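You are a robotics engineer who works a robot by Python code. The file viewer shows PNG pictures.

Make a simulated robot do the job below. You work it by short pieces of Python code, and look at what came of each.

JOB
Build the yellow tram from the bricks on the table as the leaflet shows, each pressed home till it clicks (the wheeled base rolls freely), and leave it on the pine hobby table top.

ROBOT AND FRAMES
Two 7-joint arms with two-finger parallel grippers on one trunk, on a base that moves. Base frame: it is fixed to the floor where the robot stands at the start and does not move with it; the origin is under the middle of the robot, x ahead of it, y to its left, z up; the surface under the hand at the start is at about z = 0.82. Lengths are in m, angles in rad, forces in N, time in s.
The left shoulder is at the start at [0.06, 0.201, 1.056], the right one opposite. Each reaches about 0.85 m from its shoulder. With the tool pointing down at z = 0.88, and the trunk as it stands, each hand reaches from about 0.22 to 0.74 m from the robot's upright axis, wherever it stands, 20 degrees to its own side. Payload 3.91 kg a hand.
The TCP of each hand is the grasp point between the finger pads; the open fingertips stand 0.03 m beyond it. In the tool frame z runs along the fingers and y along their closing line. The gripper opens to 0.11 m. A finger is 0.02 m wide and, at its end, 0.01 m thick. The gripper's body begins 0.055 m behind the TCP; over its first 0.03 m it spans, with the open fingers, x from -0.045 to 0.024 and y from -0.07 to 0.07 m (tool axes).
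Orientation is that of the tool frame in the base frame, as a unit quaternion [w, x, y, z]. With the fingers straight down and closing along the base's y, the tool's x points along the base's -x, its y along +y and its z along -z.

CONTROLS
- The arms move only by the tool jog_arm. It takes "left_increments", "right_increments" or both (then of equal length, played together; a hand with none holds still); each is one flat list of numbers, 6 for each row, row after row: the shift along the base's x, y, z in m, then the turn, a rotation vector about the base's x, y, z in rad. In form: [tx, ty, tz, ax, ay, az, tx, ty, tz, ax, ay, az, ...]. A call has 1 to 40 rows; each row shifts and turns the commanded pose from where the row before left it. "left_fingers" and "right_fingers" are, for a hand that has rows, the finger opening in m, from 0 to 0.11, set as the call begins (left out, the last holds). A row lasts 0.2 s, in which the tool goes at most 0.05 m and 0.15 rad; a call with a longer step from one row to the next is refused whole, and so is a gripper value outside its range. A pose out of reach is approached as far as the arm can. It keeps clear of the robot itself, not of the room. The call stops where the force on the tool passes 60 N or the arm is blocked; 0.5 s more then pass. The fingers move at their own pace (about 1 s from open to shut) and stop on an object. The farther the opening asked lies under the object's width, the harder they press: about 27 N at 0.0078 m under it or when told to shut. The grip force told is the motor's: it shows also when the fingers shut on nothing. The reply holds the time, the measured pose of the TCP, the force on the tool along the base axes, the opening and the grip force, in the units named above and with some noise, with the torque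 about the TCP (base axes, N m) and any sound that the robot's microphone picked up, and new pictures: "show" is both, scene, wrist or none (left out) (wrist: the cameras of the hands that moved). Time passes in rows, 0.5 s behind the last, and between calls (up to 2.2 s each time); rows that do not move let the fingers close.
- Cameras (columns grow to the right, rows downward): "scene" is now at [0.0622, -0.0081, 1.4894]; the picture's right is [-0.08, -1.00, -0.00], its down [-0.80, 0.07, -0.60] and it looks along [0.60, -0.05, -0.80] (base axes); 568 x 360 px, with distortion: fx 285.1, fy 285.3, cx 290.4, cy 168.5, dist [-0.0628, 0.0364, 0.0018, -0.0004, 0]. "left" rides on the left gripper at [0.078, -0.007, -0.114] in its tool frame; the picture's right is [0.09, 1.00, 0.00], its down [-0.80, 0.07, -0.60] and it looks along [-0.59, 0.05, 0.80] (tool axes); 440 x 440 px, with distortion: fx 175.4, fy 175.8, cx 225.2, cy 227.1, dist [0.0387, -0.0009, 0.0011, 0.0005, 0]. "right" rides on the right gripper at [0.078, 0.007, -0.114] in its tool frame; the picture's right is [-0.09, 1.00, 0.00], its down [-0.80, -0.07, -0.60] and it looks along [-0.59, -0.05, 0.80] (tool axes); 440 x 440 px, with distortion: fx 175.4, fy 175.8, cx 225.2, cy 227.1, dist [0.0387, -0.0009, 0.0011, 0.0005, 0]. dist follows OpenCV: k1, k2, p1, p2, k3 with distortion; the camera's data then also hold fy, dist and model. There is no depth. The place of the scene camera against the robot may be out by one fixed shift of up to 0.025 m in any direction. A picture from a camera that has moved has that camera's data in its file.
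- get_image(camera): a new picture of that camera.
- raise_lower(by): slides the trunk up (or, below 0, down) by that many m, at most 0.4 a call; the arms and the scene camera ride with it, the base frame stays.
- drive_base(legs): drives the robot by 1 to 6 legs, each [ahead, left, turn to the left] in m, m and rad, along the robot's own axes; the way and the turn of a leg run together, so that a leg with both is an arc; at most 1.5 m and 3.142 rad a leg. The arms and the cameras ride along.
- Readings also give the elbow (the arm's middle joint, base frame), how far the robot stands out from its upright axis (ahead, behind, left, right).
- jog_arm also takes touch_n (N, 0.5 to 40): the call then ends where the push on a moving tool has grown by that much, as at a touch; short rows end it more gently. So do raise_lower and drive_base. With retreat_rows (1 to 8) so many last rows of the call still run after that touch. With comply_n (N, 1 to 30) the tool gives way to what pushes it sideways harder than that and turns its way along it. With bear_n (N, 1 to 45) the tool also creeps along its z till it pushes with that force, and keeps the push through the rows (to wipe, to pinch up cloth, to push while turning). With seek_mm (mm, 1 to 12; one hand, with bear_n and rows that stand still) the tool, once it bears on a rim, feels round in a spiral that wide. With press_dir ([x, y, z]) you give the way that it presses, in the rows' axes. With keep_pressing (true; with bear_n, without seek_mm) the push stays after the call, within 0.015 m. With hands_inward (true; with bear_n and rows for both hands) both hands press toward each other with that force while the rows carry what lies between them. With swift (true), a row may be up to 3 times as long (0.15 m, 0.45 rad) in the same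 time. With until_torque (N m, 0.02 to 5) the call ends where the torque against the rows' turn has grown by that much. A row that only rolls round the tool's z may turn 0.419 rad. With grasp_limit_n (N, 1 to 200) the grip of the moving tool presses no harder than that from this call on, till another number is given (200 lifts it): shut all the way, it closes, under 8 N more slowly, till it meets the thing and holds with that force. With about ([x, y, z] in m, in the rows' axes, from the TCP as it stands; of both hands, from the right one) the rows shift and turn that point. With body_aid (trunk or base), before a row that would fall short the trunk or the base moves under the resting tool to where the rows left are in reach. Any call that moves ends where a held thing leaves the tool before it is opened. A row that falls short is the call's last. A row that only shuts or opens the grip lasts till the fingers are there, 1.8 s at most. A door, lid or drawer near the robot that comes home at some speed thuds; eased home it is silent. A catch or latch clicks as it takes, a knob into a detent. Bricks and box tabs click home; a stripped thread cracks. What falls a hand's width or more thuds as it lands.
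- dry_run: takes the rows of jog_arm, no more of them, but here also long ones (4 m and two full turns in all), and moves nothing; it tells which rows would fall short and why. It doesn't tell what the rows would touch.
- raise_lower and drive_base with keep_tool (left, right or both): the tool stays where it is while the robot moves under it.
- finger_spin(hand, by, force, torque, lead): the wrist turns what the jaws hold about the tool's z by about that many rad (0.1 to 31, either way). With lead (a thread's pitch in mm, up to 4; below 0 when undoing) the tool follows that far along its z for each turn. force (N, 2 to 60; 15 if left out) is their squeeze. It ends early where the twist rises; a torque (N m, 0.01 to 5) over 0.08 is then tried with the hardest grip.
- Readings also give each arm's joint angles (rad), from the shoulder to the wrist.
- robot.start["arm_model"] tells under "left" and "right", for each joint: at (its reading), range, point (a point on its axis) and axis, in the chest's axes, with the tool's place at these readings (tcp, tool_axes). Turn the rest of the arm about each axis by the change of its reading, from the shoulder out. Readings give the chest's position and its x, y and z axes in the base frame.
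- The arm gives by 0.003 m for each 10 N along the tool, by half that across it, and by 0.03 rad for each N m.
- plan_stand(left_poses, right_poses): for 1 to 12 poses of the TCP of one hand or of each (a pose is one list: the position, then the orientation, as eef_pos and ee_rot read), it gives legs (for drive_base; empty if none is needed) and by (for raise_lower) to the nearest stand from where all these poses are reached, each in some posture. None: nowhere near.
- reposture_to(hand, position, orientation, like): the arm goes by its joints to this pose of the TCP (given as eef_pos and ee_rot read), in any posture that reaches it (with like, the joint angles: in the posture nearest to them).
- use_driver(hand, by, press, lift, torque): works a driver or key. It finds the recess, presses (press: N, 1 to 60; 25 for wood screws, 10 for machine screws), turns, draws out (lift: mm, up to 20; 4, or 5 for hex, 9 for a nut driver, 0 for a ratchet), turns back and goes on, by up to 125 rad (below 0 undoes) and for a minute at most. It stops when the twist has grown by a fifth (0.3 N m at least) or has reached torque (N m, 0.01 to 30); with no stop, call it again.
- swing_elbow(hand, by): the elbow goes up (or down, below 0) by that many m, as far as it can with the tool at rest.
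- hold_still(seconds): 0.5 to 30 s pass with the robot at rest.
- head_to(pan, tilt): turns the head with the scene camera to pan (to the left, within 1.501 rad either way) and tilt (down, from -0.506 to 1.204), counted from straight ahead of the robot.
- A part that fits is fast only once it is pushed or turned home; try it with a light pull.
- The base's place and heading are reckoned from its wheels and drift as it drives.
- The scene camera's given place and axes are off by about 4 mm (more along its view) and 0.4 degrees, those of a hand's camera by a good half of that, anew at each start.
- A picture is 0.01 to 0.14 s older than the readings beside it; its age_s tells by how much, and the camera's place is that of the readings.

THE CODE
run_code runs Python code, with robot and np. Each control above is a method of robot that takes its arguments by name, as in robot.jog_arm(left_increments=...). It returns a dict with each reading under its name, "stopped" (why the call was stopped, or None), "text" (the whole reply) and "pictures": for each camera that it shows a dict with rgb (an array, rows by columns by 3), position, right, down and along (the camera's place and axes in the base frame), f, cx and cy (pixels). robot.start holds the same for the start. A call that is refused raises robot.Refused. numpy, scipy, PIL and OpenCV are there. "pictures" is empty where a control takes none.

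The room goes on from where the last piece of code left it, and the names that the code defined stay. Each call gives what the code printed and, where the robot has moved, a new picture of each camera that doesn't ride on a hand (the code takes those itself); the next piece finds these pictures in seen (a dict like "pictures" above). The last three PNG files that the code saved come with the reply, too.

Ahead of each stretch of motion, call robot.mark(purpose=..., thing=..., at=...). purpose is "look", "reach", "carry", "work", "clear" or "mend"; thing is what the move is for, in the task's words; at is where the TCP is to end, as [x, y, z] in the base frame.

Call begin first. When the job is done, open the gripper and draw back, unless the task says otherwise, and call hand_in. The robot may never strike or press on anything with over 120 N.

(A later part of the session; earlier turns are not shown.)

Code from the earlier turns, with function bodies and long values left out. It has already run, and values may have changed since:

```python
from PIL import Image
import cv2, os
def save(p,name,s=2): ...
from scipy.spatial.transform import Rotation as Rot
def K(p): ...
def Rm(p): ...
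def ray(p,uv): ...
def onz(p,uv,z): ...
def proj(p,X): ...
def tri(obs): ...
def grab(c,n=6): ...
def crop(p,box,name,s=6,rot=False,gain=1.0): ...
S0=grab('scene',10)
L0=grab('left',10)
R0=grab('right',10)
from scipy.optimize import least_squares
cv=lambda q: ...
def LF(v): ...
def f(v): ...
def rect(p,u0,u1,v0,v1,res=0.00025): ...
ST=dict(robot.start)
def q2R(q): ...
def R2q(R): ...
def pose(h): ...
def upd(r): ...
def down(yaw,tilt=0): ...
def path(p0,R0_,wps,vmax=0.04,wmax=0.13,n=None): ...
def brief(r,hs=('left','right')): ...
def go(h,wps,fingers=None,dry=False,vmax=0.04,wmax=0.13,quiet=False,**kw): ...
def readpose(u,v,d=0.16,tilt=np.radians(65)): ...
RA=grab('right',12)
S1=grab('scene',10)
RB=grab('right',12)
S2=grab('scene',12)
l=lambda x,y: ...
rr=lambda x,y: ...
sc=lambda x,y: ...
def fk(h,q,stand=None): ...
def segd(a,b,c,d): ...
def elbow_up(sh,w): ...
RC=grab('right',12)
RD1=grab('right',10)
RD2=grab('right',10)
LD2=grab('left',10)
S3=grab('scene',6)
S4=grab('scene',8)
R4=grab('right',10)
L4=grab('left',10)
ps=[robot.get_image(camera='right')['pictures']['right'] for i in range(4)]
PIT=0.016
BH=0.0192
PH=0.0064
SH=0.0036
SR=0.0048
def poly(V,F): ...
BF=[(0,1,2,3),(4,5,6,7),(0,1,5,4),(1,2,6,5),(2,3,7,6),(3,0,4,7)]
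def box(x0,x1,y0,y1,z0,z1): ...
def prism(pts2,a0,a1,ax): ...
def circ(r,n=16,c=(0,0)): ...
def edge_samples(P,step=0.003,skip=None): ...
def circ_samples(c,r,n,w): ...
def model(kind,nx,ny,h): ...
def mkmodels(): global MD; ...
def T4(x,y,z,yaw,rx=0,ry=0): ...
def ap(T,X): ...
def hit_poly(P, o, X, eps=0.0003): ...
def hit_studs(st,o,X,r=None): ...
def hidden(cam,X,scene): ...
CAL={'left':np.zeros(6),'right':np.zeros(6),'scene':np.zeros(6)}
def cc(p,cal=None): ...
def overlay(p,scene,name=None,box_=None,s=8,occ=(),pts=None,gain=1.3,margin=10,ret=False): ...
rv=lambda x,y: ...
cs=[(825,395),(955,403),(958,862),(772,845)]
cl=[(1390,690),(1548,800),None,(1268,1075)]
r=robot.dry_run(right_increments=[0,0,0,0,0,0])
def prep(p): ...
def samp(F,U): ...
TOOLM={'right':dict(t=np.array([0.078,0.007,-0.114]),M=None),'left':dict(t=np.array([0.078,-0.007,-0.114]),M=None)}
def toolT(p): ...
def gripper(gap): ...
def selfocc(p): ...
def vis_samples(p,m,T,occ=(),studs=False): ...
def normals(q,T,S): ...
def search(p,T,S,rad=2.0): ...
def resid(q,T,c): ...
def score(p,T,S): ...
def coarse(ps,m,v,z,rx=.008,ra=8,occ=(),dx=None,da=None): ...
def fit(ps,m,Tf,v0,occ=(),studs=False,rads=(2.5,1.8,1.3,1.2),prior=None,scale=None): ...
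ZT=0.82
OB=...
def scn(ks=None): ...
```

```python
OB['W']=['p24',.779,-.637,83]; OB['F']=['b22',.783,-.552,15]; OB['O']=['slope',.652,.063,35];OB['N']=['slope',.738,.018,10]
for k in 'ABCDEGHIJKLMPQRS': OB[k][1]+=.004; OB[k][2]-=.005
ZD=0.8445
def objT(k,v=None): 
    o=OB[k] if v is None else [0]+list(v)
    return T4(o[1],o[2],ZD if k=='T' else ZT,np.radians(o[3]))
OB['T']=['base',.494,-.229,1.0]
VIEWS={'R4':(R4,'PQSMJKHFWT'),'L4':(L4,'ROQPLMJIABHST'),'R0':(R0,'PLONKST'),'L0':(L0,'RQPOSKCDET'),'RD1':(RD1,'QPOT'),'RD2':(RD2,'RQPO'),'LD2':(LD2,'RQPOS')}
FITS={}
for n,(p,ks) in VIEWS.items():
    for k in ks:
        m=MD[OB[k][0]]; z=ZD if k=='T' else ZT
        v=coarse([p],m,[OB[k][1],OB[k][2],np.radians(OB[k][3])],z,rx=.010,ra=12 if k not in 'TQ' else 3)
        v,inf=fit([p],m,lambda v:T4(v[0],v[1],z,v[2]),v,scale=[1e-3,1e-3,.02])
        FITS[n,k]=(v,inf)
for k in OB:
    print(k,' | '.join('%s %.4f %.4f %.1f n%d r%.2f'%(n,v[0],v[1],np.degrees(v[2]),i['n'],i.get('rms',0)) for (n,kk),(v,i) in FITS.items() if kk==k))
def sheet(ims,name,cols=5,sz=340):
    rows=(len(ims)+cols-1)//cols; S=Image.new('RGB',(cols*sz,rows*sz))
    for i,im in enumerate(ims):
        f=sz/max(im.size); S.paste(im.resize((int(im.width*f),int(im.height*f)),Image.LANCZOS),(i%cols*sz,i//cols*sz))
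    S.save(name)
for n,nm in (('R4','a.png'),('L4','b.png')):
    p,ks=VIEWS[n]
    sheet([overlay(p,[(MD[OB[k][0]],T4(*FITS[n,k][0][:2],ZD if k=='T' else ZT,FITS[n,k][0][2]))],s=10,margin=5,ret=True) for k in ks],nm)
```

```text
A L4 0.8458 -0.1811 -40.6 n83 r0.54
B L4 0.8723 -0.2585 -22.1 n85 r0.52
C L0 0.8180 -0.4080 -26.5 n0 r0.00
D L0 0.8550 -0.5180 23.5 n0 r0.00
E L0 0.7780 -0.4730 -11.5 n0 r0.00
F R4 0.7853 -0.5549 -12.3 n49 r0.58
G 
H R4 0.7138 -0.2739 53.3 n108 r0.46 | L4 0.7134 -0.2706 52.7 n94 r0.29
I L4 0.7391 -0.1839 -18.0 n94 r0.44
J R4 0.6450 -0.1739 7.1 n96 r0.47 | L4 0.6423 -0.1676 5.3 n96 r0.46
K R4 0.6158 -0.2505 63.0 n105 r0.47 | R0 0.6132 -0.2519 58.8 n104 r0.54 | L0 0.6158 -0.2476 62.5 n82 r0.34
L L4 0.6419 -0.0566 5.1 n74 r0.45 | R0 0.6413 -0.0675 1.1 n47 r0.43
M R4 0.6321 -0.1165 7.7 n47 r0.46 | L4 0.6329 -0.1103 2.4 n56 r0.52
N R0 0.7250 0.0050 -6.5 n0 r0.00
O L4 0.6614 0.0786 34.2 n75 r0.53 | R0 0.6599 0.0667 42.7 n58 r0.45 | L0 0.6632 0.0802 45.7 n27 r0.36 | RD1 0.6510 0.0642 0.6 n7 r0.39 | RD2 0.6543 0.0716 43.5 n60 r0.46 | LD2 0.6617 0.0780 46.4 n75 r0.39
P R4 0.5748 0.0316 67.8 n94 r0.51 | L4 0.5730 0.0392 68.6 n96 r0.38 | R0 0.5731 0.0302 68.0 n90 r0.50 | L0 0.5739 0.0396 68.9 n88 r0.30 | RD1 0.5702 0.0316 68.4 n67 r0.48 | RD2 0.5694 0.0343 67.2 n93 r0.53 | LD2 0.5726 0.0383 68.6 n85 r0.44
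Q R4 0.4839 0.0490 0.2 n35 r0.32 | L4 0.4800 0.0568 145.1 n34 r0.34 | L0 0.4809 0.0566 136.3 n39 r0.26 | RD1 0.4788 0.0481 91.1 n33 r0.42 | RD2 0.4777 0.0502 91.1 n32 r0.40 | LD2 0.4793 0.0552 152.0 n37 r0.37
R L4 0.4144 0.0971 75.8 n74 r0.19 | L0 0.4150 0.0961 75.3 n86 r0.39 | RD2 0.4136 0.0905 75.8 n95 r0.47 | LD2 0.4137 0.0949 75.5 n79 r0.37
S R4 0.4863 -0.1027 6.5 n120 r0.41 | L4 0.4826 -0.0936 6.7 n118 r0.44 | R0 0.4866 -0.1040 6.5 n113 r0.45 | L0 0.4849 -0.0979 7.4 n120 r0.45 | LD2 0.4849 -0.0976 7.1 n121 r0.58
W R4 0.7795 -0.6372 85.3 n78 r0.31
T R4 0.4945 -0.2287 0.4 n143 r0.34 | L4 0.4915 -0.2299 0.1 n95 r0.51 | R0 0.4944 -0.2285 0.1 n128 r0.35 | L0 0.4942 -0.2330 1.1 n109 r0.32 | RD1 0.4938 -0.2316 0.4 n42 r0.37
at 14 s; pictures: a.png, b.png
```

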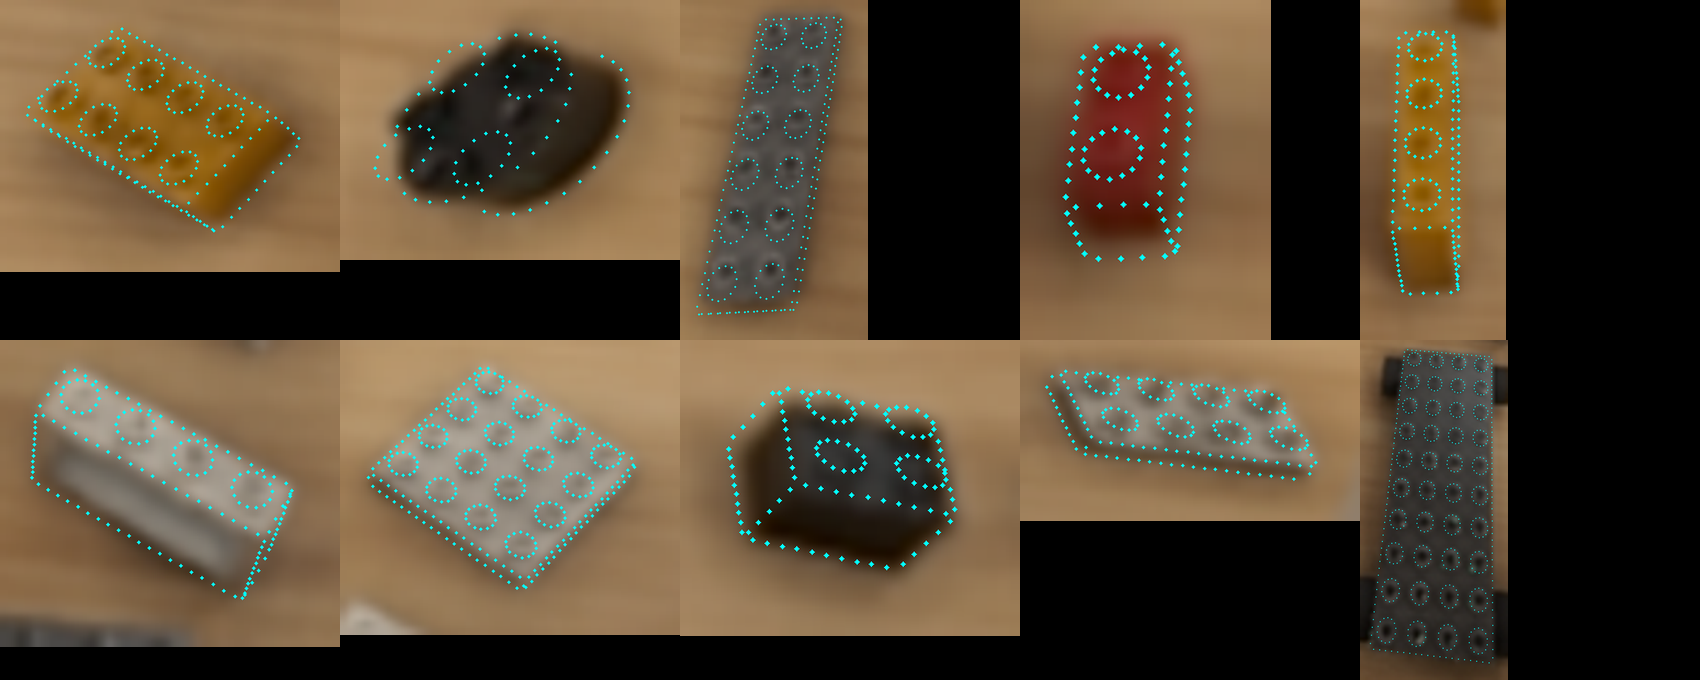

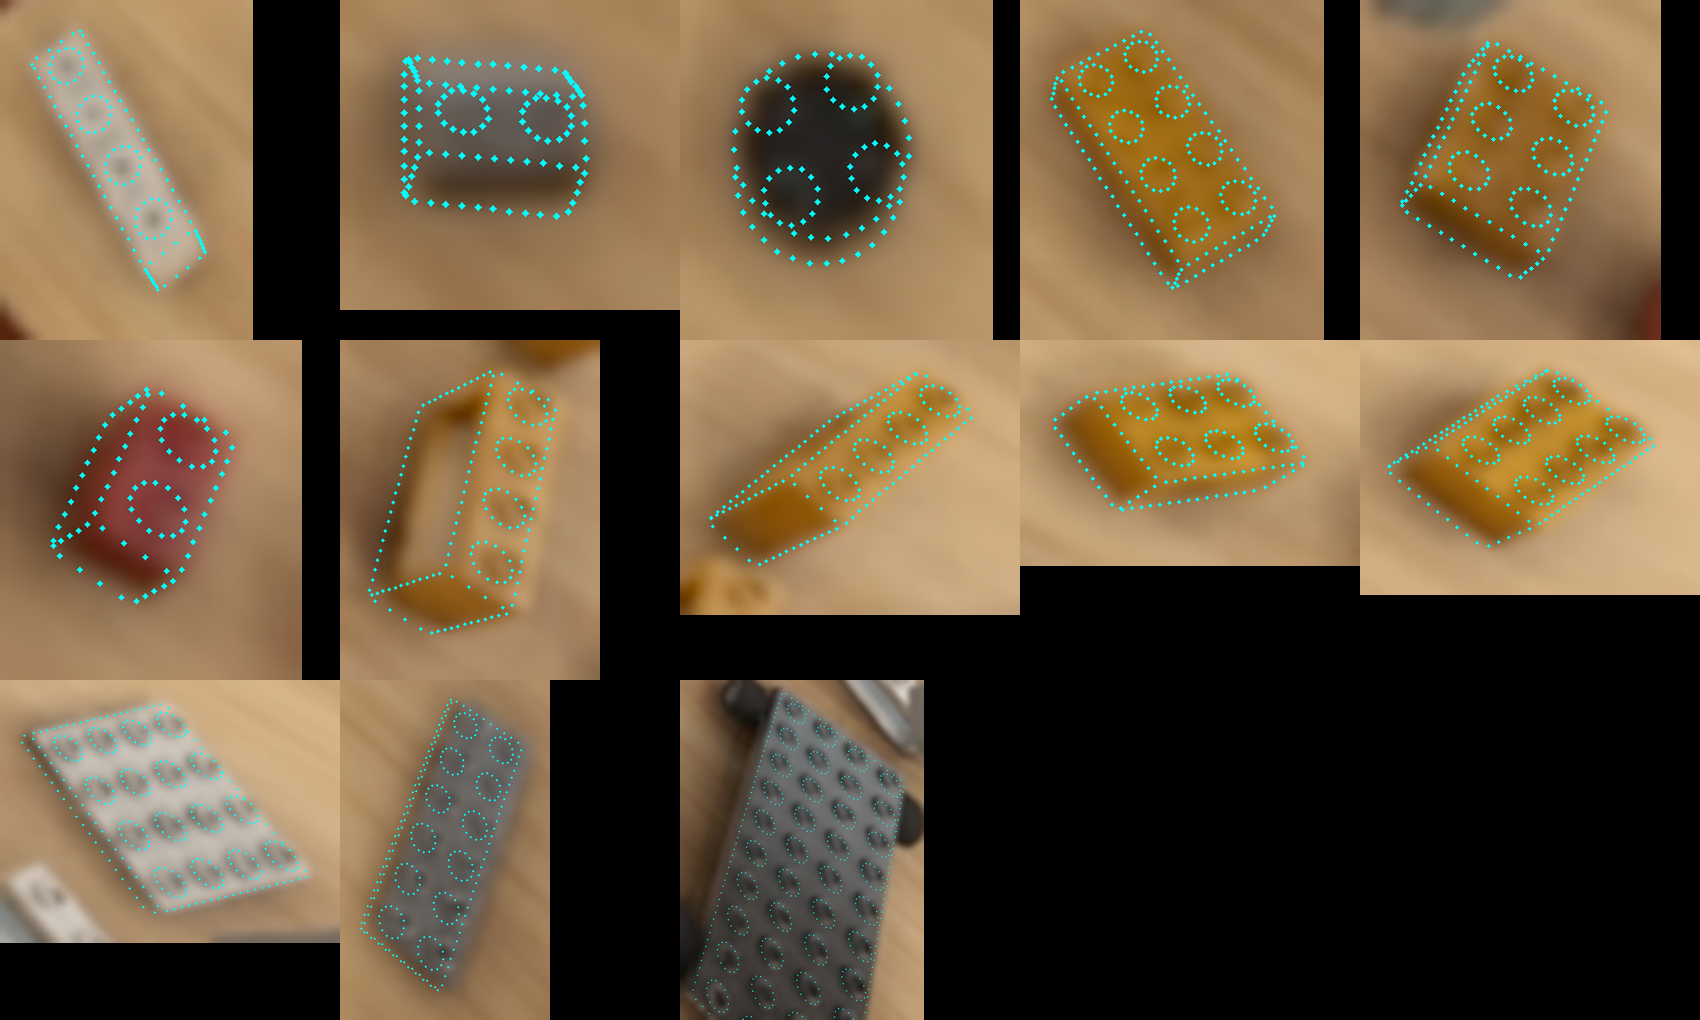

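```python
for k in OB:
    vs=[v for (n,kk),(v,i) in FITS.items() if kk==k and i['n']>30]
    if vs: OB[k][1:]=[np.median([v[0] for v in vs]),np.median([v[1] for v in vs]),np.degrees(np.median([v[2] for v in vs]))]
OB['Q'][3]=45
FT={key:T4(v[0],v[1],ZD if key[1]=='T' else ZT,v[2]) for key,(v,i) in FITS.items()}
OBS=[(n,k,i['cs'][0][1]) for (n,k),(v,i) in FITS.items() if i['n']>25]
KS=sorted({k for n,k,c in OBS})
PRE={'R0','L0','RD1','RD2','LD2'}
hk={'b23':0,'b24':0,'b12':0,'b22':0,'slope':0,'round':0,'win':1,'p44':2,'p24':2,'p26':2,'base':2}
def unpack(x):
    return dict(cl=x[0:6],cr=x[6:12],dr=x[12:15],zt=x[15],zd=x[16],s=x[17],hs=x[18:21],ob={k:x[21+3*i:24+3*i] for i,k in enumerate(KS)})
def Tof(u,n,k):
    o=u['ob'][k]; T=T4(o[0],o[1],u['zd'] if k=='T' else u['zt'],o[2])
    if n in PRE: T=T4(u['dr'][0],u['dr'][1],0,u['dr'][2])@T
    return T@np.diag([u['s'],u['s'],u['hs'][hk[OB[k][0]]],1])
def fba(x):
    u=unpack(x); r=[]; Q={n:cc(p,u['cl'] if p['cam']=='left' else u['cr']) for n,(p,ks) in VIEWS.items()}
    for n,k,c in OBS: r.append(resid(Q[n],Tof(u,n,k),c))
    r.append(np.r_[x[0:3]/.002,x[3:6]/.004,x[6:9]/.002,x[9:12]/.004]*1.0)
    return np.concatenate(r)
x=np.r_[np.zeros(15),ZT,ZD,1,1,1,1,np.concatenate([[OB[k][1],OB[k][2],np.radians(OB[k][3])] for k in KS])]
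xs=np.r_[[1e-3]*3,[3e-3]*3,[1e-3]*3,[3e-3]*3,1e-3,1e-3,3e-3,1e-3,1e-3,.01,.05,.05,.1,[1e-3,1e-3,.02]*len(KS)]
import time
for it in range(3):
    t=time.time()
    s=least_squares(fba,x,x_scale=xs,loss='soft_l1',f_scale=.35,max_nfev=15); x=s.x; u=unpack(x)
    print({k:np.round(v,4) for k,v in u.items() if k!='ob'},np.sqrt(np.mean(s.fun**2)),time.time()-t)
    CAL['left']=u['cl'];CAL['right']=u['cr']
    O2=[]
    for n,k,c in OBS:
        p=VIEWS[n][0]; T=Tof(u,n,k); S=vis_samples(p,MD[OB[k][0]],T)
        O2.append((n,k,search(p,T,S,1.5)))
    OBS=O2
print(np.round(np.sqrt(np.diag(np.linalg.pinv(s.jac.T@s.jac)))[:21]*.4,4))
```

```text
{'cl': array([-0.0004, -0.0002,  0.0017, -0.0073,  0.0003, -0.0031]), 'cr': array([ 0.0086,  0.0004, -0.005 , -0.0098, -0.0003,  0.0001]), 'dr': array([ 0.0006, -0.0028,  0.0023]), 'zt': np.float64(0.8245), 'zd': np.float64(0.8564), 's': np.float64(0.9838), 'hs': array([0.8775, 0.971 , 0.9742])} 1.281057189561482 17.73009467124939
{'cl': array([-0.    , -0.0005,  0.0007, -0.0072, -0.0006, -0.0043]), 'cr': array([ 0.007 ,  0.0004, -0.0061, -0.0107, -0.0006, -0.0016]), 'dr': array([ 0.0002, -0.0023,  0.0019]), 'zt': np.float64(0.8239), 'zd': np.float64(0.8561), 's': np.float64(0.986), 'hs': array([0.8574, 0.9383, 0.9611])} 0.5118692523806861 10.604604482650757
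{'cl': array([ 0.    , -0.0005,  0.0005, -0.0072, -0.0008, -0.0043]), 'cr': array([ 0.0066,  0.0003, -0.0062, -0.011 , -0.0002, -0.0017]), 'dr': array([ 0.0002, -0.0019,  0.0014]), 'zt': np.float64(0.8238), 'zd': np.float64(0.856), 's': np.float64(0.9863), 'hs': array([0.8544, 0.9226, 0.9683])} 0.5031980209714764 9.18384313583374
[0.0006 0.0007 0.0009 0.0008 0.0009 0.0013 0.0008 0.0007 0.0009 0.001
 0.001  0.0012 0.0003 0.0003 0.0005 0.001  0.001  0.0013 0.0064 0.0069
 0.0259]
at 14 s; pictures: none, as the robot has not moved
```

```python
from scipy.special import erf
def esf(p,xs,ys):
    a=p['rgb'].astype(float).mean(2); D=[];Vv=[]
    cen=[]
    for x in xs:
        c=a[ys[0]:ys[1],x]; g=np.abs(np.diff(c)); i=g.argmax(); w=g[max(0,i-3):i+4]; cen.append(ys[0]+.5+(w*np.arange(max(0,i-3),max(0,i-3)+len(w))).sum()/w.sum())
    co=np.polyfit(xs,cen,2)
    for x in xs:
        y=np.arange(ys[0],ys[1]); d=y-np.polyval(co,x); m=np.abs(d)<5; D+=list(d[m]); Vv+=list(a[y[m],x])
    D=np.array(D);Vv=np.array(Vv)
    for g in (1,1.5,2.2):
        f=lambda v:(np.abs(v[0])**g+(np.abs(v[1])**g-np.abs(v[0])**g)*.5*(1+erf((D-v[2])/v[3]/2**.5)))**(1/g)-Vv
        s=least_squares(f,[Vv[D<-3].mean(),Vv[D>3].mean(),0,1]); print(g,np.round(s.x,2),np.sqrt(np.mean(s.fun**2)))
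    print([round(Vv[np.abs(D-d)<.25].mean()) for d in np.arange(-4.5,4.6,.5)])
esf(R4,np.arange(160,205),(240,262)); esf(R4,np.arange(245,290),(235,256))
esf(L0,np.arange(180,230),(248,268)); esf(L4,np.arange(150,175),(244,264))
crop(R4,(185,55,265,190),'a.png',9,rot=True,gain=1.8)
crop(L4,(0,0,150,140),'b.png',8,rot=True,gain=1.5)
crop(RD1,(345,150,440,280),'c.png',9,rot=True,gain=1.5)
```

```text
1 [1.2828e+02 1.3950e+01 6.0000e-02 6.9000e-01] 3.1720881052359604
1.5 [ 1.2831e+02  1.4020e+01 -1.1000e-01  6.5000e-01] 3.130516528866695
2.2 [128.33  14.08  -0.3    0.61] 3.085052156764388
[127, 127, 127, 128, 130, 130, 129, 123, 103, 72, 49, 23, 13, 13, 14, 15, 15, 15, 15]
1 [1.2355e+02 2.0300e+01 5.0000e-02 7.0000e-01] 5.56983282373858
1.5 [ 1.2359e+02  2.0370e+01 -1.0000e-01  6.7000e-01] 5.5562702312938494
2.2 [123.63  20.45  -0.28   0.63] 5.544849017287415
[123, 123, 121, 124, 124, 125, 123, 118, 100, 74, 51, 29, 20, 19, 21, 21, 21, 21, 21]
1 [1.2008e+02 2.7050e+01 1.0000e-01 8.0000e-01] 5.121045758287963
1.5 [ 1.2012e+02  2.7130e+01 -6.0000e-02  7.7000e-01] 5.110743178772049
2.2 [120.16  27.22  -0.24   0.74] 5.101675779705355
[117, 117, 121, 121, 124, 122, 120, 111, 99, 75, 59, 38, 30, 26, 27, 27, 28, 28, 28]
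1 [1.2301e+02 3.4470e+01 8.0000e-02 7.5000e-01] 3.947342857926246
1.5 [ 1.2305e+02  3.4520e+01 -5.0000e-02  7.3000e-01] 3.9285131312250225
2.2 [123.09  34.6   -0.21   0.71] 3.908955538528599
[122, 124, 121, 124, 123, 124, 122, 115, 104, 77, 64, 41, 36, 33, 34, 34, 35, 35, 36]
at 14 s; pictures: a.png, b.png, c.png
```

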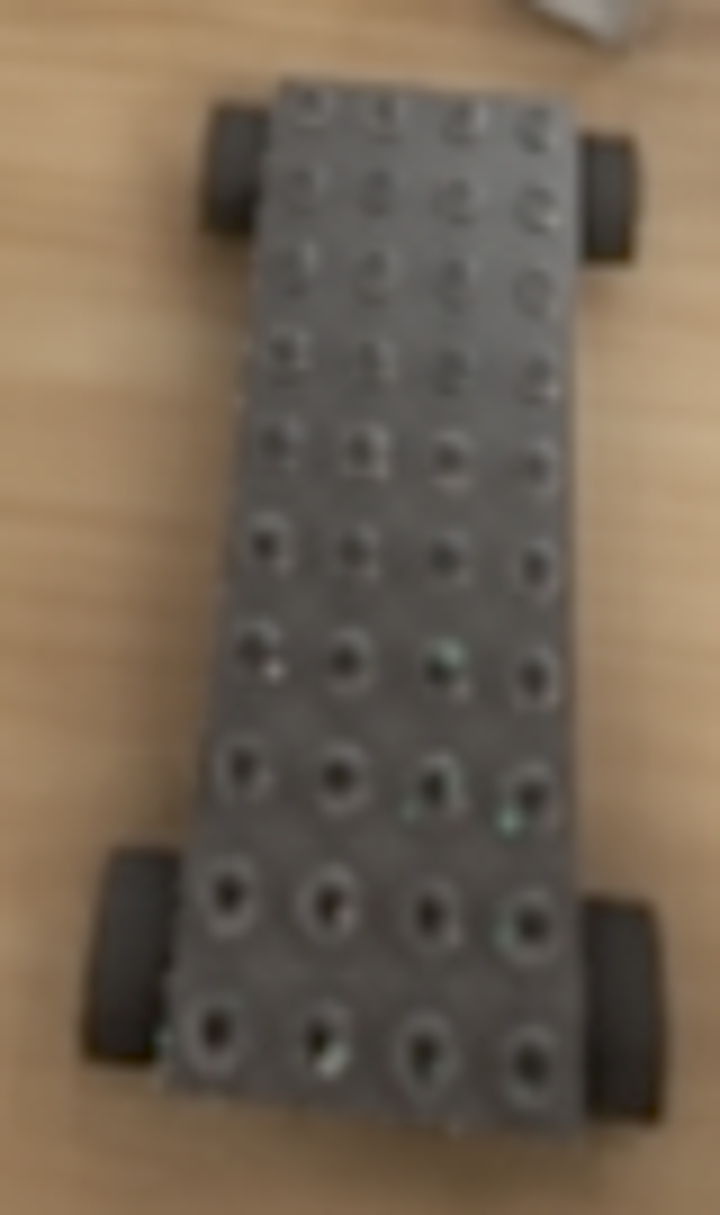

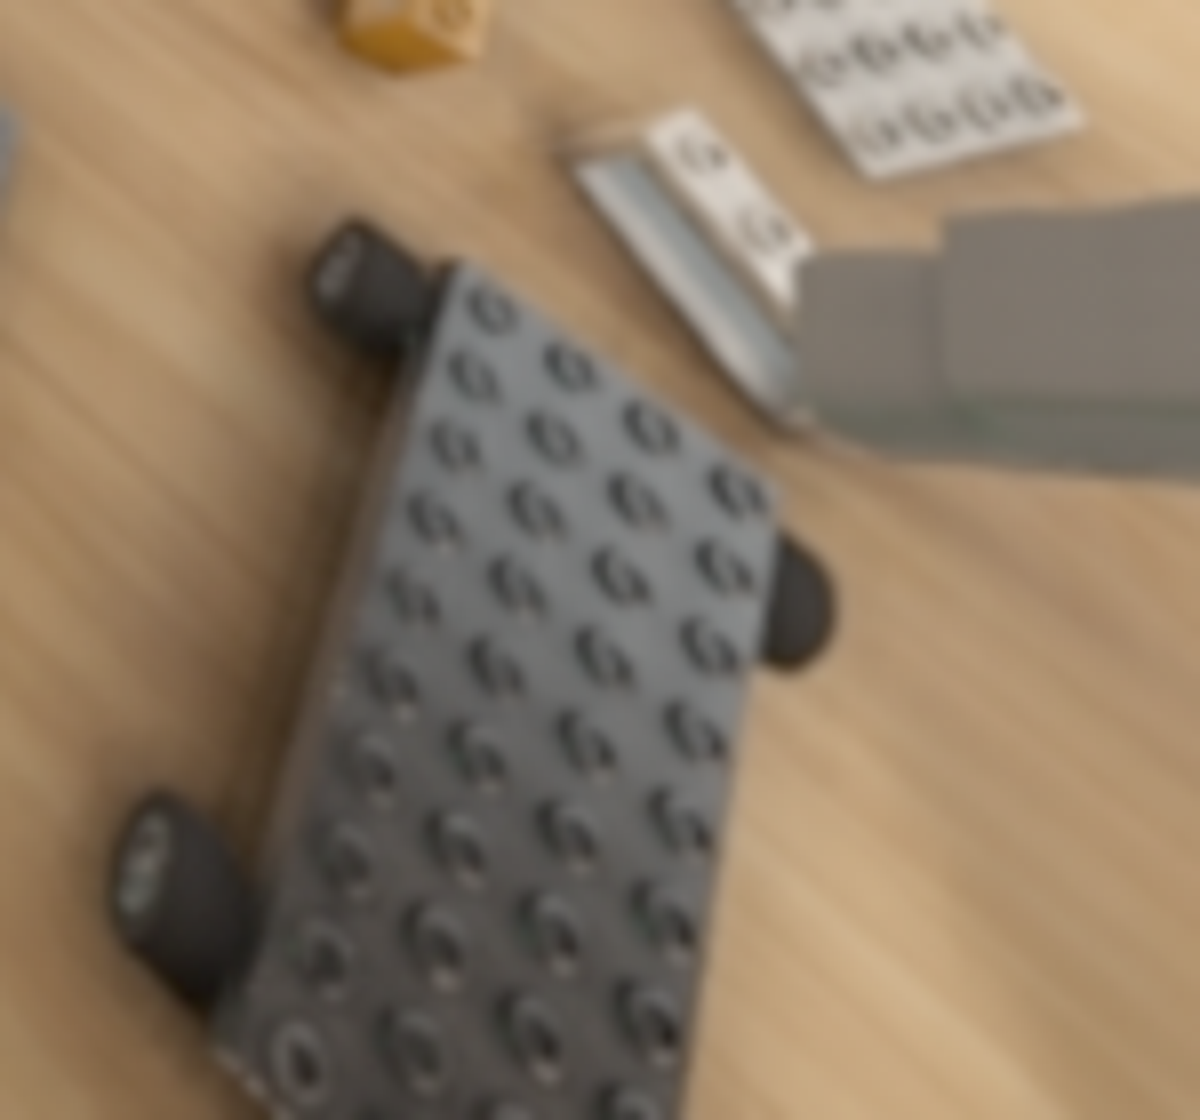

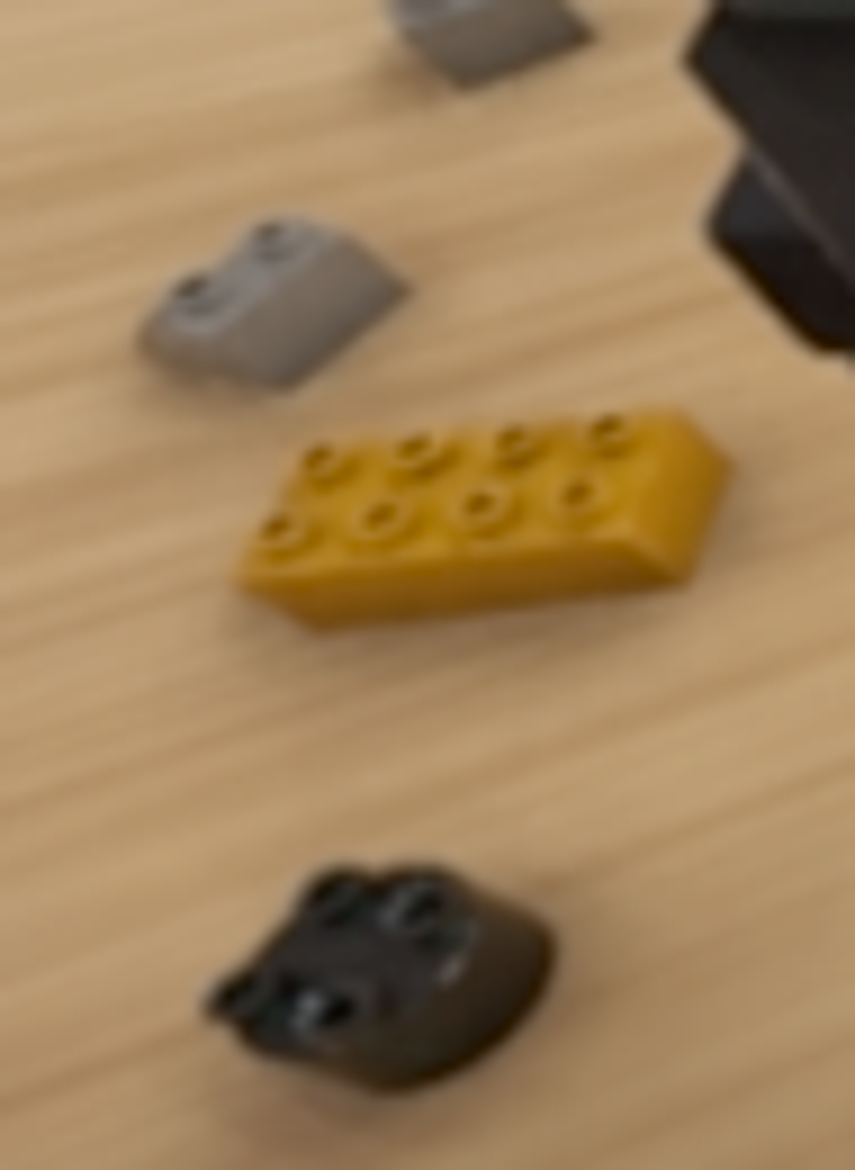

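```python
import importlib.util, shutil, sys, scipy
print([(m,importlib.util.find_spec(m) is not None) for m in ('numba','matplotlib','skimage')],shutil.which('gcc'),shutil.which('cc'),os.cpu_count(),cv2.__version__,scipy.__version__,np.__version__)
```

```text
[('numba', False), ('matplotlib', False), ('skimage', False)] None None 2 4.12.0 1.16.1 2.3.5
at 14 s; pictures: none, as the robot has not moved
```

```python
SH=0.0042; SR=0.0047; HR=0.0027; SS=5
SIG={'right':0.62,'left':0.70,'scene':0.6}; GAM=1.0
NC=14
def ideal(q,X):
    c=(np.asarray(X)-q['position'])@q['M'].T
    return np.stack([q['f']*c[...,0]/c[...,2]+q['cx'],q['fy']*c[...,1]/c[...,2]+q['cy']],-1),c[...,2]
def cam(p,cal=None):
    q=cc(p,cal); q['M']=np.array([q['right'],q['down'],q['along']]); return q
def undist(p,roi):
    x0,y0,x1,y1=roi; U,V=np.meshgrid(np.arange(x0,x1),np.arange(y0,y1))
    x=(U-p['cx'])/p['f']; y=(V-p['cy'])/p['fy']; k1,k2,p1,p2,k3=p['dist']; r2=x*x+y*y; k=1+k1*r2+k2*r2*r2
    mx=(p['f']*(x*k+2*p1*x*y+p2*(r2+2*x*x))+p['cx']).astype(np.float32); my=(p['fy']*(y*k+p1*(r2+2*y*y)+2*p2*x*y)+p['cy']).astype(np.float32)
    H,W=p['rgb'].shape[:2]
    return cv2.remap(p['rgb'].astype(np.float32),mx,my,cv2.INTER_LANCZOS4,borderMode=cv2.BORDER_REPLICATE),(mx>1.5)&(mx<W-2.5)&(my>1.5)&(my<H-2.5)
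ANG=np.arange(16)*2*np.pi/16; CIR=np.c_[np.cos(ANG),np.sin(ANG),0*ANG]*1.013
def render(q,scene,roi,ss=SS,base=None):
    x0,y0,x1,y1=roi; W=(x1-x0)*ss; H=(y1-y0)*ss
    if base is None: lab=np.zeros((H,W),np.int16); iz=np.zeros((H,W),np.float32)
    else: lab=base[0].copy(); iz=base[1].copy()
    gx=(((np.arange(W)+.5)/ss-.5+x0-q['cx'])/q['f']).astype(np.float32); gy=(((np.arange(H)+.5)/ss-.5+y0-q['cy'])/q['fy']).astype(np.float32)
    hi=lambda U:(U-[x0,y0]+.5)*ss-.5
    def bbox(U):
        a=np.maximum(np.floor(U.min(0)).astype(int),0); b=np.minimum(np.ceil(U.max(0)).astype(int)+1,[W,H])
        return (a,b) if (b>a).all() else (None,None)
    for oid,m,T in scene:
        L0_=1+oid*NC; o=ap(np.linalg.inv(T),q['position'])
        for pi,P in enumerate(m['parts']):
            Vw=ap(T,P['V']); U,z=ideal(q,Vw)
            if z.min()<0.005: continue
            U=hi(U); Vc=(Vw-q['position'])@q['M'].T
            for fi,f in enumerate(P['F']):
                pl=P['pl'][fi]
                if pl[:3]@o<=pl[3]: continue
                u=U[list(f)]; a,b=bbox(u)
                if a is None: continue
                xs=np.arange(a[0],b[0],dtype=np.float32)[None]; ys=np.arange(a[1],b[1],dtype=np.float32)[:,None]
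                nx=np.roll(u,-1,0); ar=(u[:,0]*nx[:,1]-u[:,1]*nx[:,0]).sum(); sg=np.sign(ar)
                if abs(ar)<1e-3: continue
                mk=np.ones((b[1]-a[1],b[0]-a[0]),bool)
                for (ax,ay),(bx,by) in zip(u.tolist(),nx.tolist()): mk&=(sg*(bx-ax)*(ys-ay)).astype(np.float32)>=(sg*(by-ay)*(xs-ax)).astype(np.float32)
                n=np.cross(Vc[f[1]]-Vc[f[0]],Vc[f[2]]-Vc[f[0]]); n=(n/(n@Vc[f[0]])).astype(np.float32)
                d=n[0]*gx[None,a[0]:b[0]]+n[1]*gy[a[1]:b[1],None]+n[2]
                sl=(slice(a[1],b[1]),slice(a[0],b[0])); mk&=d>iz[sl]
                cl=P.get('cl',{}).get(fi)
                if cl is None: cl=0 if pl[2]>.95 else 5 if abs(pl[2])>.3 else 1+int(np.round(np.arctan2(pl[1],pl[0])/(np.pi/2)))%4
                lab[sl][mk]=L0_+cl; iz[sl][mk]=d[mk]
        st=m['studs']
        if len(st):
            def ring(r,z): return hi(ideal(q,ap(T,(st[:,None]+CIR[None]*r+[0,0,z]).reshape(-1,3)))[0]).reshape(len(st),16,2)
            B=ring(SR,0); M_=ring(SR,SH-.0005); Tp=ring(SR-.0003,SH); Hh=ring(HR,SH); Hb=ring(HR,0.0003); dz=ideal(q,ap(T,st+[0,0,SH]))[1]
            for i in range(len(st)):
                a,b=bbox(np.vstack([B[i],M_[i],Tp[i]]))
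                if a is None: continue
                pa=np.zeros((b[1]-a[1],b[0]-a[0]),np.uint8); I=lambda u:np.round((u-a)*16).astype(np.int32)
                dv=o[:2]-st[i,:2]; az=np.arctan2(dv[1],dv[0])
                cv2.fillConvexPoly(pa,cv2.convexHull(I(np.vstack([B[i],M_[i]]))),7,8,4)
                for j in range(16):
                    da=(ANG[j]+np.pi/16-az+np.pi)%(2*np.pi)-np.pi
                    if .55<abs(da)<1.6: k=(j+1)%16; cv2.fillConvexPoly(pa,I(np.array([B[i,j],B[i,k],M_[i,k],M_[i,j]])),8 if da>0 else 9,8,4)
                cv2.fillConvexPoly(pa,I(Tp[i]),6,8,4); cv2.fillConvexPoly(pa,I(Hh[i]),10,8,4)
                pb=np.zeros_like(pa); cv2.fillConvexPoly(pb,I(Hb[i]),1,8,4); pa[(pa==10)&(pb>0)]=11
                sl=(slice(a[1],b[1]),slice(a[0],b[0])); d=1/(dz[i]-0.003); mk=(pa>0)&((d>iz[sl])|(lab[sl]==L0_))
                lab[sl][mk]=L0_+pa[mk]; iz[sl][mk]=d
    return lab,iz
def dsb(a,sig,ss=SS):
    a=cv2.resize(a,(a.shape[1]//ss,a.shape[0]//ss),interpolation=cv2.INTER_AREA)
    return cv2.GaussianBlur(a,(7,7),sig)
def objpts(m): return np.vstack([P['V'] for P in m['parts']]+([m['studs']+[0,0,SH]] if len(m['studs']) else []))
def getroi(q,tg,mg=7):
    U=np.vstack([ideal(q,ap(T,objpts(m)))[0] for m,T in tg])
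    return (int(max(U[:,0].min()-mg,5)),int(max(U[:,1].min()-mg,5)),int(min(U[:,0].max()+mg,2*q['cx'] if q['cam']=='scene' else 436)),int(min(U[:,1].max()+mg,355 if q['cam']=='scene' else 275)))
def linearize(p,tgf,v,steps,others=(),occ=(),cal=None,extra=0.,band=3,dbg=None):
    """tgf(v)->list of (model,T) that move; returns H,g,rms"""
    q=cam(p,cal); tg=tgf(v); roi=getroi(q,tg)
    if roi[2]-roi[0]<8 or roi[3]-roi[1]<8: return None
    I,ok=undist(p,roi); I=255*(np.clip(I,0,255)/255)**GAM
    sig=np.hypot(SIG[p['cam']],extra)
    if extra: I=cv2.GaussianBlur(I,(0,0),extra)
    nt=len(tg); ss=SS if (roi[2]-roi[0])*(roi[3]-roi[1])<9000 else 3
    bs=render(q,[(nt+i,m,T) for i,(m,T) in enumerate(others)],roi,ss)
    rd=lambda vv:render(q,[(i,m,T) for i,(m,T) in enumerate(tgf(vv))],roi,ss,bs)
    lab,iz=rd(v)
    oc=list(occ)+selfocc(p)
    if oc:
        lo,izo=render(q,[(0,m,T) for m,T in oc],roi,1); izs=iz[ss//2::ss,ss//2::ss]
        ok&=cv2.dilate(((lo>0)&(izo>izs)).astype(np.uint8),np.ones((3,3),np.uint8))==0
    mine=((lab>0)&(lab<=nt*NC))[ss//2::ss,ss//2::ss].astype(np.uint8)
    bd=band+int(extra); ok&=cv2.dilate(mine,cv2.getStructuringElement(cv2.MORPH_ELLIPSE,(2*bd+1,2*bd+1)))>0
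    if (ok&(mine>0)).sum()<25: return None
    G=lambda a:cv2.GaussianBlur(cv2.resize(a,(a.shape[1]//ss,a.shape[0]//ss),interpolation=cv2.INTER_AREA),(0,0),sig)
    cls=[];C=[]
    for c in np.nonzero(np.bincount(lab.ravel()))[0]:
        cv_=G((lab==c).astype(np.float32))
        if cv_[ok].sum()>0.5: cls.append(c);C.append(cv_)
    C=np.array(C); A=C[:,ok].T; y=I[ok]; mu=y.mean(0)
    # smooth colour field for each class
    hh,ww=ok.shape; Y,X=np.nonzero(ok); F=[A]
    for j in range(len(cls)):
        a=A[:,j]; n=a.sum()
        if n<12: continue
        xm=(a*X).sum()/n; ym=(a*Y).sum()/n; sx=np.sqrt((a*((X-xm)**2+(Y-ym)**2)).sum()/n)+1
        u_=(X-xm)/sx; v_=(Y-ym)/sx; t=[u_,v_]
        if n>80: t+=[u_*u_-.5,v_*v_-.5,u_*v_]
        F.append(a[:,None]*np.array(t).T*.6)
    F=np.hstack(F); w=np.ones(len(y)); sm=np.zeros_like(y)
    for it in range(3):
        Fw=F*w[:,None]; N=F.T@Fw+np.eye(F.shape[1])*.15
        co=np.linalg.solve(N,Fw.T@(y-mu-sm)); r=y-mu-F@co
        R_=np.zeros(I.shape,np.float32); R_[ok]=r; W_=np.zeros(ok.shape,np.float32); W_[ok]=w; sm=np.zeros_like(y)
        for j in range(len(cls)):
            if A[:,j].sum()<40: continue
            k=C[j]**3*W_; sm+=A[:,j:j+1]*(cv2.GaussianBlur(R_*k[...,None],(0,0),3.5)/(cv2.GaussianBlur(k,(0,0),3.5)[...,None]+.03))[ok]
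        r=r-sm; e=np.sqrt((r*r).mean(1)); s0=max(1.5,np.median(e)*2.2); w=1/(1+(e/s0)**2)
    lut=np.tile(mu,(max(lab.max(),(nt+len(others))*NC)+NC+2,1)).astype(np.float32); lut[cls]=mu+co[:len(cls)]
    J=[]
    for i,h_ in enumerate(steps):
        d=np.zeros(len(v)); d[i]=h_
        la,lb=rd(v+d)[0],rd(v-d)[0]; df=la!=lb; D=np.zeros(la.shape+(3,),np.float32); D[df]=lut[la[df]]-lut[lb[df]]
        j=G(D)[ok]/(2*h_); j=j-F@np.linalg.solve(N,Fw.T@j); J.append(j)
    J=np.array(J)
    Hh=np.einsum('ipc,jpc,p->ij',J,J,w) if len(J) else 0; g=np.einsum('ipc,pc,p->i',J,r,w) if len(J) else 0
    if dbg is not None:
        Mo=I*0; Mo[ok]=y-r; Re=I*0+128; Re[ok]=128+r*4; dbg.append(np.clip(np.hstack([I,Mo,Re]),0,255).astype(np.uint8))
    return Hh/(s0*s0*6),g/(s0*s0*6),float(np.sqrt(np.mean(e**2))),int(ok.sum())
def rfit(ps,tgf,v0,steps,others=(),occ=(),prior=None,sched=(1.2,.7,0,0,0),dbg=None,mean=None):
    v=np.array(v0,float); steps=np.array(steps,float); m0=v.copy() if mean is None else np.array(mean,float)
    Pm=np.diag(1/np.array(prior,float)**2) if prior is not None else np.diag(1/(steps*30)**2)
    for it,ex in enumerate(sched):
        Hs=Pm.copy(); g=Pm@(m0-v); rm=[]
        for p in ps:
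            o=linearize(p,tgf,v,steps*(1+ex),others,occ,extra=ex,dbg=dbg if it==len(sched)-1 else None)
            if o: Hs=Hs+o[0]; g=g+o[1]; rm.append(round(o[2],1))
        d=np.linalg.solve(Hs,g)*1.25; v=v+np.clip(d,-steps*8,steps*8)
    return v,dict(sd=np.sqrt(np.diag(np.linalg.inv(Hs))),rms=rm,last=d,H=Hs)
def wheel(x,y):
    P=prism(circ(0.0138,14,(x,-0.0225)),y-0.0065,y+0.0065,'y'); P['cl']={i:12 if i>1 else 13 for i in range(16)}; return P
def mkmodels():
    global MD
    MD=dict(b23=model('box',3,2,BH),b24=model('box',4,2,BH),b12=model('box',2,1,BH),b22=model('box',2,2,BH),win=model('box',4,1,2*BH),p44=model('box',4,4,PH),p24=model('box',4,2,PH),p26=model('box',6,2,PH),slope=model('slope',2,2,BH),round=model('round',2,2,BH),base=model('base',10,4,0))
    a=2*PIT-1e-4;b=PIT/2-1e-4;t=0.006;h=2*BH
    pane=box(-a+t,a-t,-.001,.001,t,h-t); pane['cl']={i:12 for i in range(6)}
    sill=box(-a+t,a-t,-b,b,0,t); sill['cl']={1:13}
    MD['win']['parts']=[box(-a,a,-b,b,h-t,h),box(-a,-a+t,-b,b,0,h-t),box(a-t,a,-b,b,0,h-t),sill,pane]
    MD['base']['parts']+=[wheel(x,y) for x in (-.0655,.0655) for y in (-.0405,.0405)]
mkmodels()
CAL['left']=np.zeros(6);CAL['right']=np.zeros(6)
def dbgsheet(dbg,name,s=4,rot=True):
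    ims=[Image.fromarray(d[::-1,::-1] if rot else d) for d in dbg]; ims=[i.resize((i.width*s,i.height*s),Image.BICUBIC) for i in ims]
    Wd=max(1700,max(i.width for i in ims)); x=y=hm=0; pos=[]
    for i in ims:
        if x+i.width>Wd: x=0;y+=hm;hm=0
        pos.append((x,y)); x+=i.width+5; hm=max(hm,i.height+5)
    S=Image.new('RGB',(Wd,y+hm))
    for i,p_ in zip(ims,pos): S.paste(i,p_)
    S.save(name)
dbg=[]
for n,k in [('RD1','P'),('R4','P'),('R4','H'),('R4','K'),('R4','S'),('L4','H'),('L4','J'),('R4','T')]:
    t=time.time(); v=FITS[n,k][0]; z=ZD if k=='T' else ZT
    v,inf=rfit([VIEWS[n][0]],lambda v:[(MD[OB[k][0]],T4(v[0],v[1],z,v[2])@np.diag([v[3],v[3],v[3],1]))],np.r_[v,1],[5e-4,5e-4,.015,.015],dbg=dbg)
    print(n,k,np.round(v,4),np.round(inf['sd'],4),inf['rms'],np.round(inf['last'],4),round(time.time()-t,1))
dbgsheet(dbg,'a.png',4)
```

```text
RD1 P [0.5692 0.0306 1.2041 0.9684] [0.0001 0.0001 0.0043 0.0033] [3.5] [-0.     -0.     -0.0015 -0.0001] 0.5
R4 P [0.5752 0.0312 1.2015 0.9731] [0.0001 0.0002 0.006  0.0056] [4.2] [ 0.      0.0001 -0.     -0.0004] 0.4
R4 H [ 0.7135 -0.2746  0.9075  1.0147] [0.0002 0.0001 0.0047 0.0043] [5.3] [ 0.0001  0.0001  0.0009 -0.0019] 0.5
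R4 K [ 0.6158 -0.2511  1.0867  1.0016] [0.0001 0.0001 0.005  0.0041] [5.0] [ 0.     -0.      0.0006 -0.0008] 0.4
R4 S [ 0.4868 -0.1028  0.1097  1.015 ] [0.0002 0.0001 0.0029 0.0032] [5.1] [0.     0.     0.     0.0018] 0.4
L4 H [ 0.7142 -0.2709  0.9192  1.0056] [0.0001 0.0001 0.0025 0.0023] [5.5] [ 0.     -0.      0.0003 -0.0009] 0.5
L4 J [ 0.6445 -0.1697  0.1175  1.0061] [0.0002 0.0002 0.0063 0.0072] [7.0] [ 0.0002 -0.0002  0.0076 -0.005 ] 0.4
R4 T [ 0.4948 -0.2285  0.0119  1.0085] [0.     0.     0.0006 0.0006] [4.4] [0.     0.     0.0002 0.0007] 1.6
at 14 s; pictures: a.png
```

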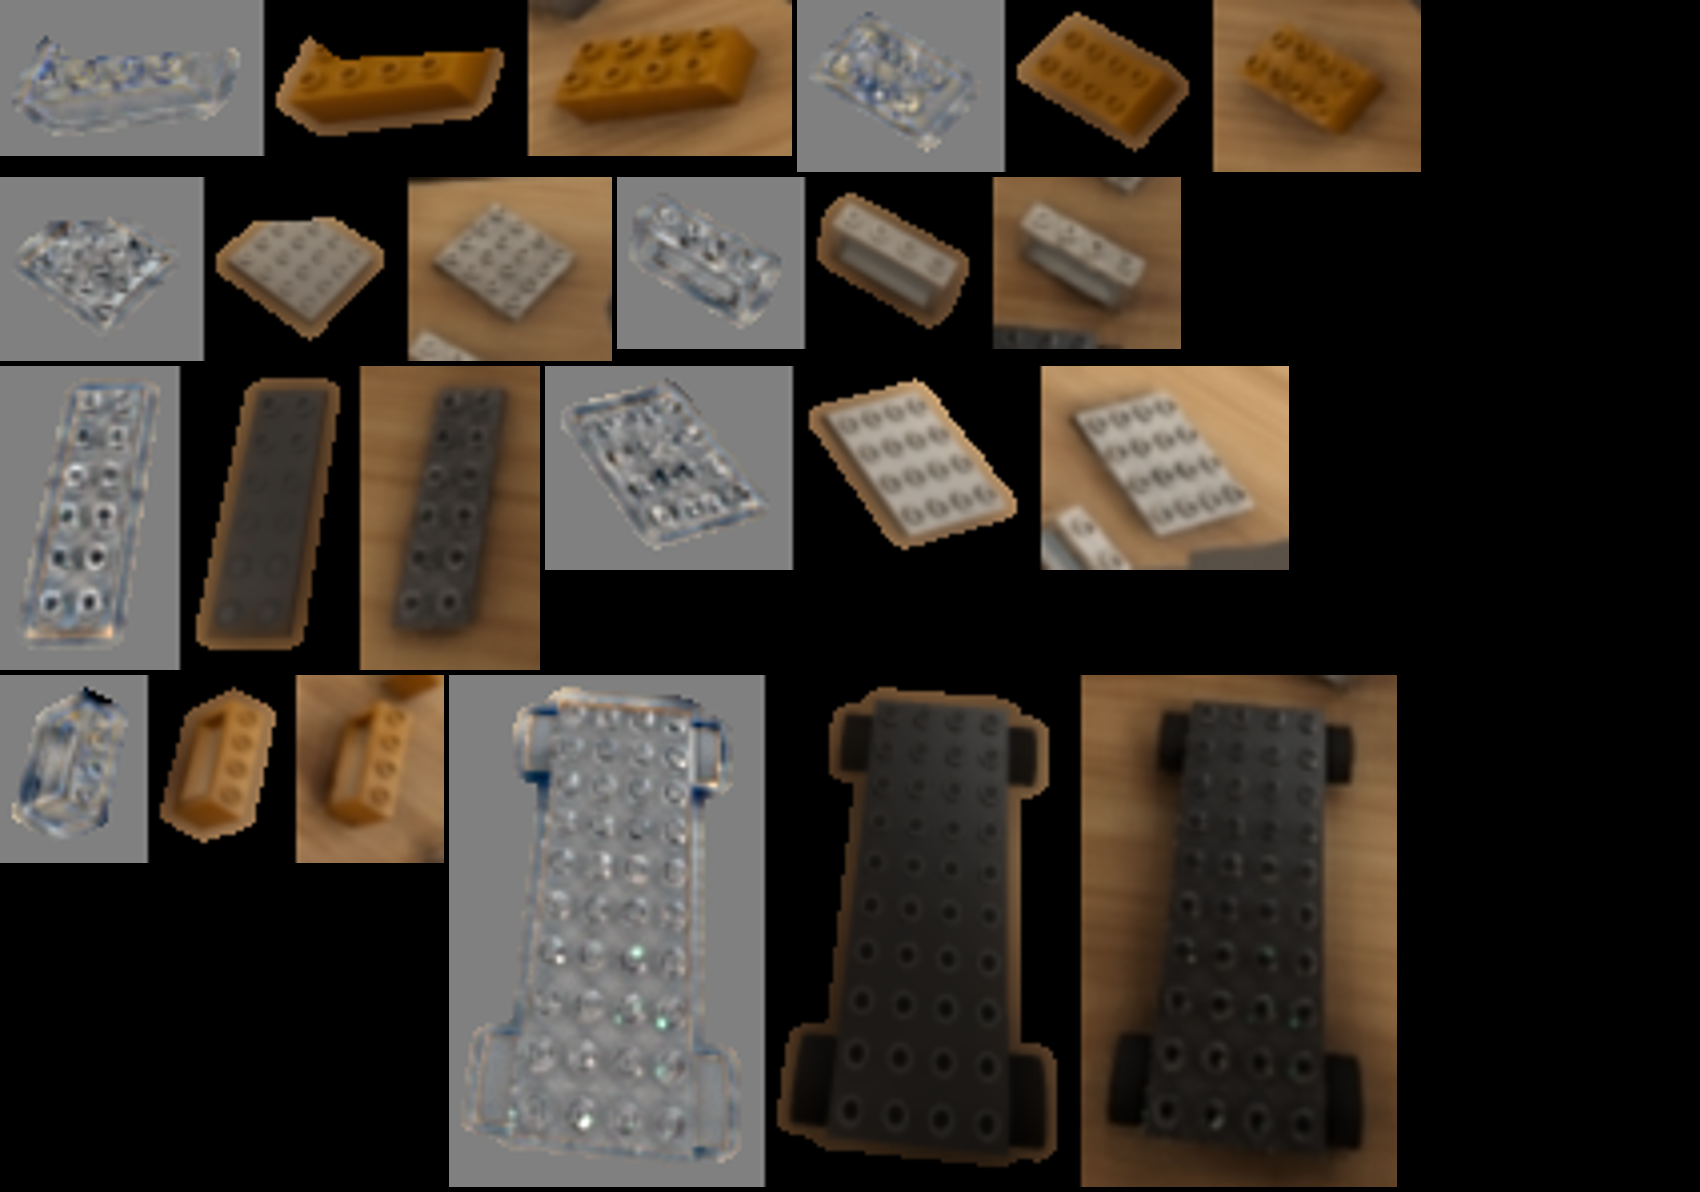

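```python
def gripper(gap):
    g=gap/2; parts=[box(-.045,.0235,-.073,.073,-.10,-.055),box(-.04,.036,-.1,.1,-.14,-.078)]
    for s in (1,-1):
        ys=sorted([s*(g-0.0003),s*(g+.0105)]); parts.append(box(-.0105,.0105,ys[0],ys[1],-.06,.0305))
        ys=sorted([s*(g-0.0003),s*(g+.018)]); parts.append(box(-.0115,.0115,ys[0],ys[1],-.06,.006))
    return dict(parts=parts,studs=np.zeros((0,3)),S=np.zeros((0,7)))
# scene camera: shift it onto the parts the right camera measured
for k in 'PQSMJKHFWT': v=FITS['R4',k][0]; OB[k][1:]=[v[0],v[1],np.degrees(v[2])]
M=Rm(S4); best=None
def scene_cal(p,ks,c0):
    c=np.array(c0,float)
    for rad in (2.5,2,1.5,1.2):
        CAL['scene']=c; cs=[(objT(k),search(p,objT(k),vis_samples(p,MD[OB[k][0]],objT(k)),rad)) for k in ks]
        c=least_squares(lambda c:np.concatenate([resid(cc(p,c),T,k) for T,k in cs]+[c[:3]/.02,c[3:]/.007]),c,loss='soft_l1',f_scale=.4,x_scale=1e-3).x
    CAL['scene']=c; return c
print(scene_cal(S4,'PQSKT',np.r_[M@np.array([-.002,.008,0]),0,0,0]))
for k,a in dict(B=-20,C=-10,D=40,E=5,L=3,N=10,O=45).items():
    g={'B':(.872,-.262),'C':(.831,-.396),'D':(.868,-.507),'E':(.791,-.463),'L':(.642,-.063),'N':(.743,.024),'O':(.661,.07)}[k]
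    m=MD[OB[k][0]]; v=coarse([S4],m,[*g,np.radians(a)],ZT,rx=.01,ra=12)
    v,inf=rfit([S4],lambda v:[(m,T4(v[0],v[1],ZT,v[2]))],v,[6e-4,6e-4,.025]); OB[k][1:]=[v[0],v[1],np.degrees(v[2])]; print(k,np.round(OB[k][1:],4),inf['rms'])
overlay(S4,scn('BCDELNOPQSKMR'),'c.png',(110,80,400,260),6)
LOG=[]
def shot(h,n=8):
    p=grab(h,n); p['cam']=h
    if h!='scene': p['gap']=ST[h+'_finger_gap']
    return p
def pose(h):
    p=robot.get_image(camera=h)['pictures'][h]; p['cam']=h; T=toolT(p)
    LOG.append((h,T,np.array(ST[h+'_eef_pos']),np.array(ST[h+'_ee_rot'])))
    return T[:3,3].copy(),Rot.from_matrix(T[:3,:3])
def go2(wl,wr,fl=None,fr=None,dry=False,**kw):
    a=pose('left');b=pose('right'); n=max(len(path(*a,wl)),len(path(*b,wr)))
    while True:
        rl=path(*a,wl,n=n); rr_=path(*b,wr,n=n)
        if len(rl)==len(rr_): break
        n=max(len(rl),len(rr_))
    d=dict(left_increments=[float(x) for x in rl.ravel()],right_increments=[float(x) for x in rr_.ravel()])
    if dry: r=robot.dry_run(**d); print(n,r['text']); return r
    if fl is not None: d['left_fingers']=float(fl)
    if fr is not None: d['right_fingers']=float(fr)
    r=upd(robot.jog_arm(**d,**kw)); brief(r); return r
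rad=np.radians
C_,L_=OB['C'],OB['L']
go2([((L_[1],L_[2],1.0),down(rad(L_[3]+90))),((L_[1],L_[2],.86),None),((.47,-.213,.92),down(rad(90)))],[((C_[1]-.02,C_[2]+.01,1.0),down(rad(C_[3]))),((C_[1],C_[2],.857),None)],dry=True)
```

```text
[-0.00982835 -0.01166979 -0.00169126 -0.01414615  0.00119021  0.00330564]
B [  0.8635  -0.2634 -19.1972] [13.5]
C [  0.825   -0.3952 -12.0782] [7.2]
D [ 0.8651 -0.5102 38.4968] [8.2]
E [ 0.7844 -0.4639  5.431 ] [8.7]
L [ 0.642  -0.0646  4.8056] [10.4]
N [ 0.7445  0.0246 14.5779] [6.5]
O [ 0.6613  0.0693 43.7563] [5.4]
24 every row is in reach
at 14 s; pictures: scene, c.png
```

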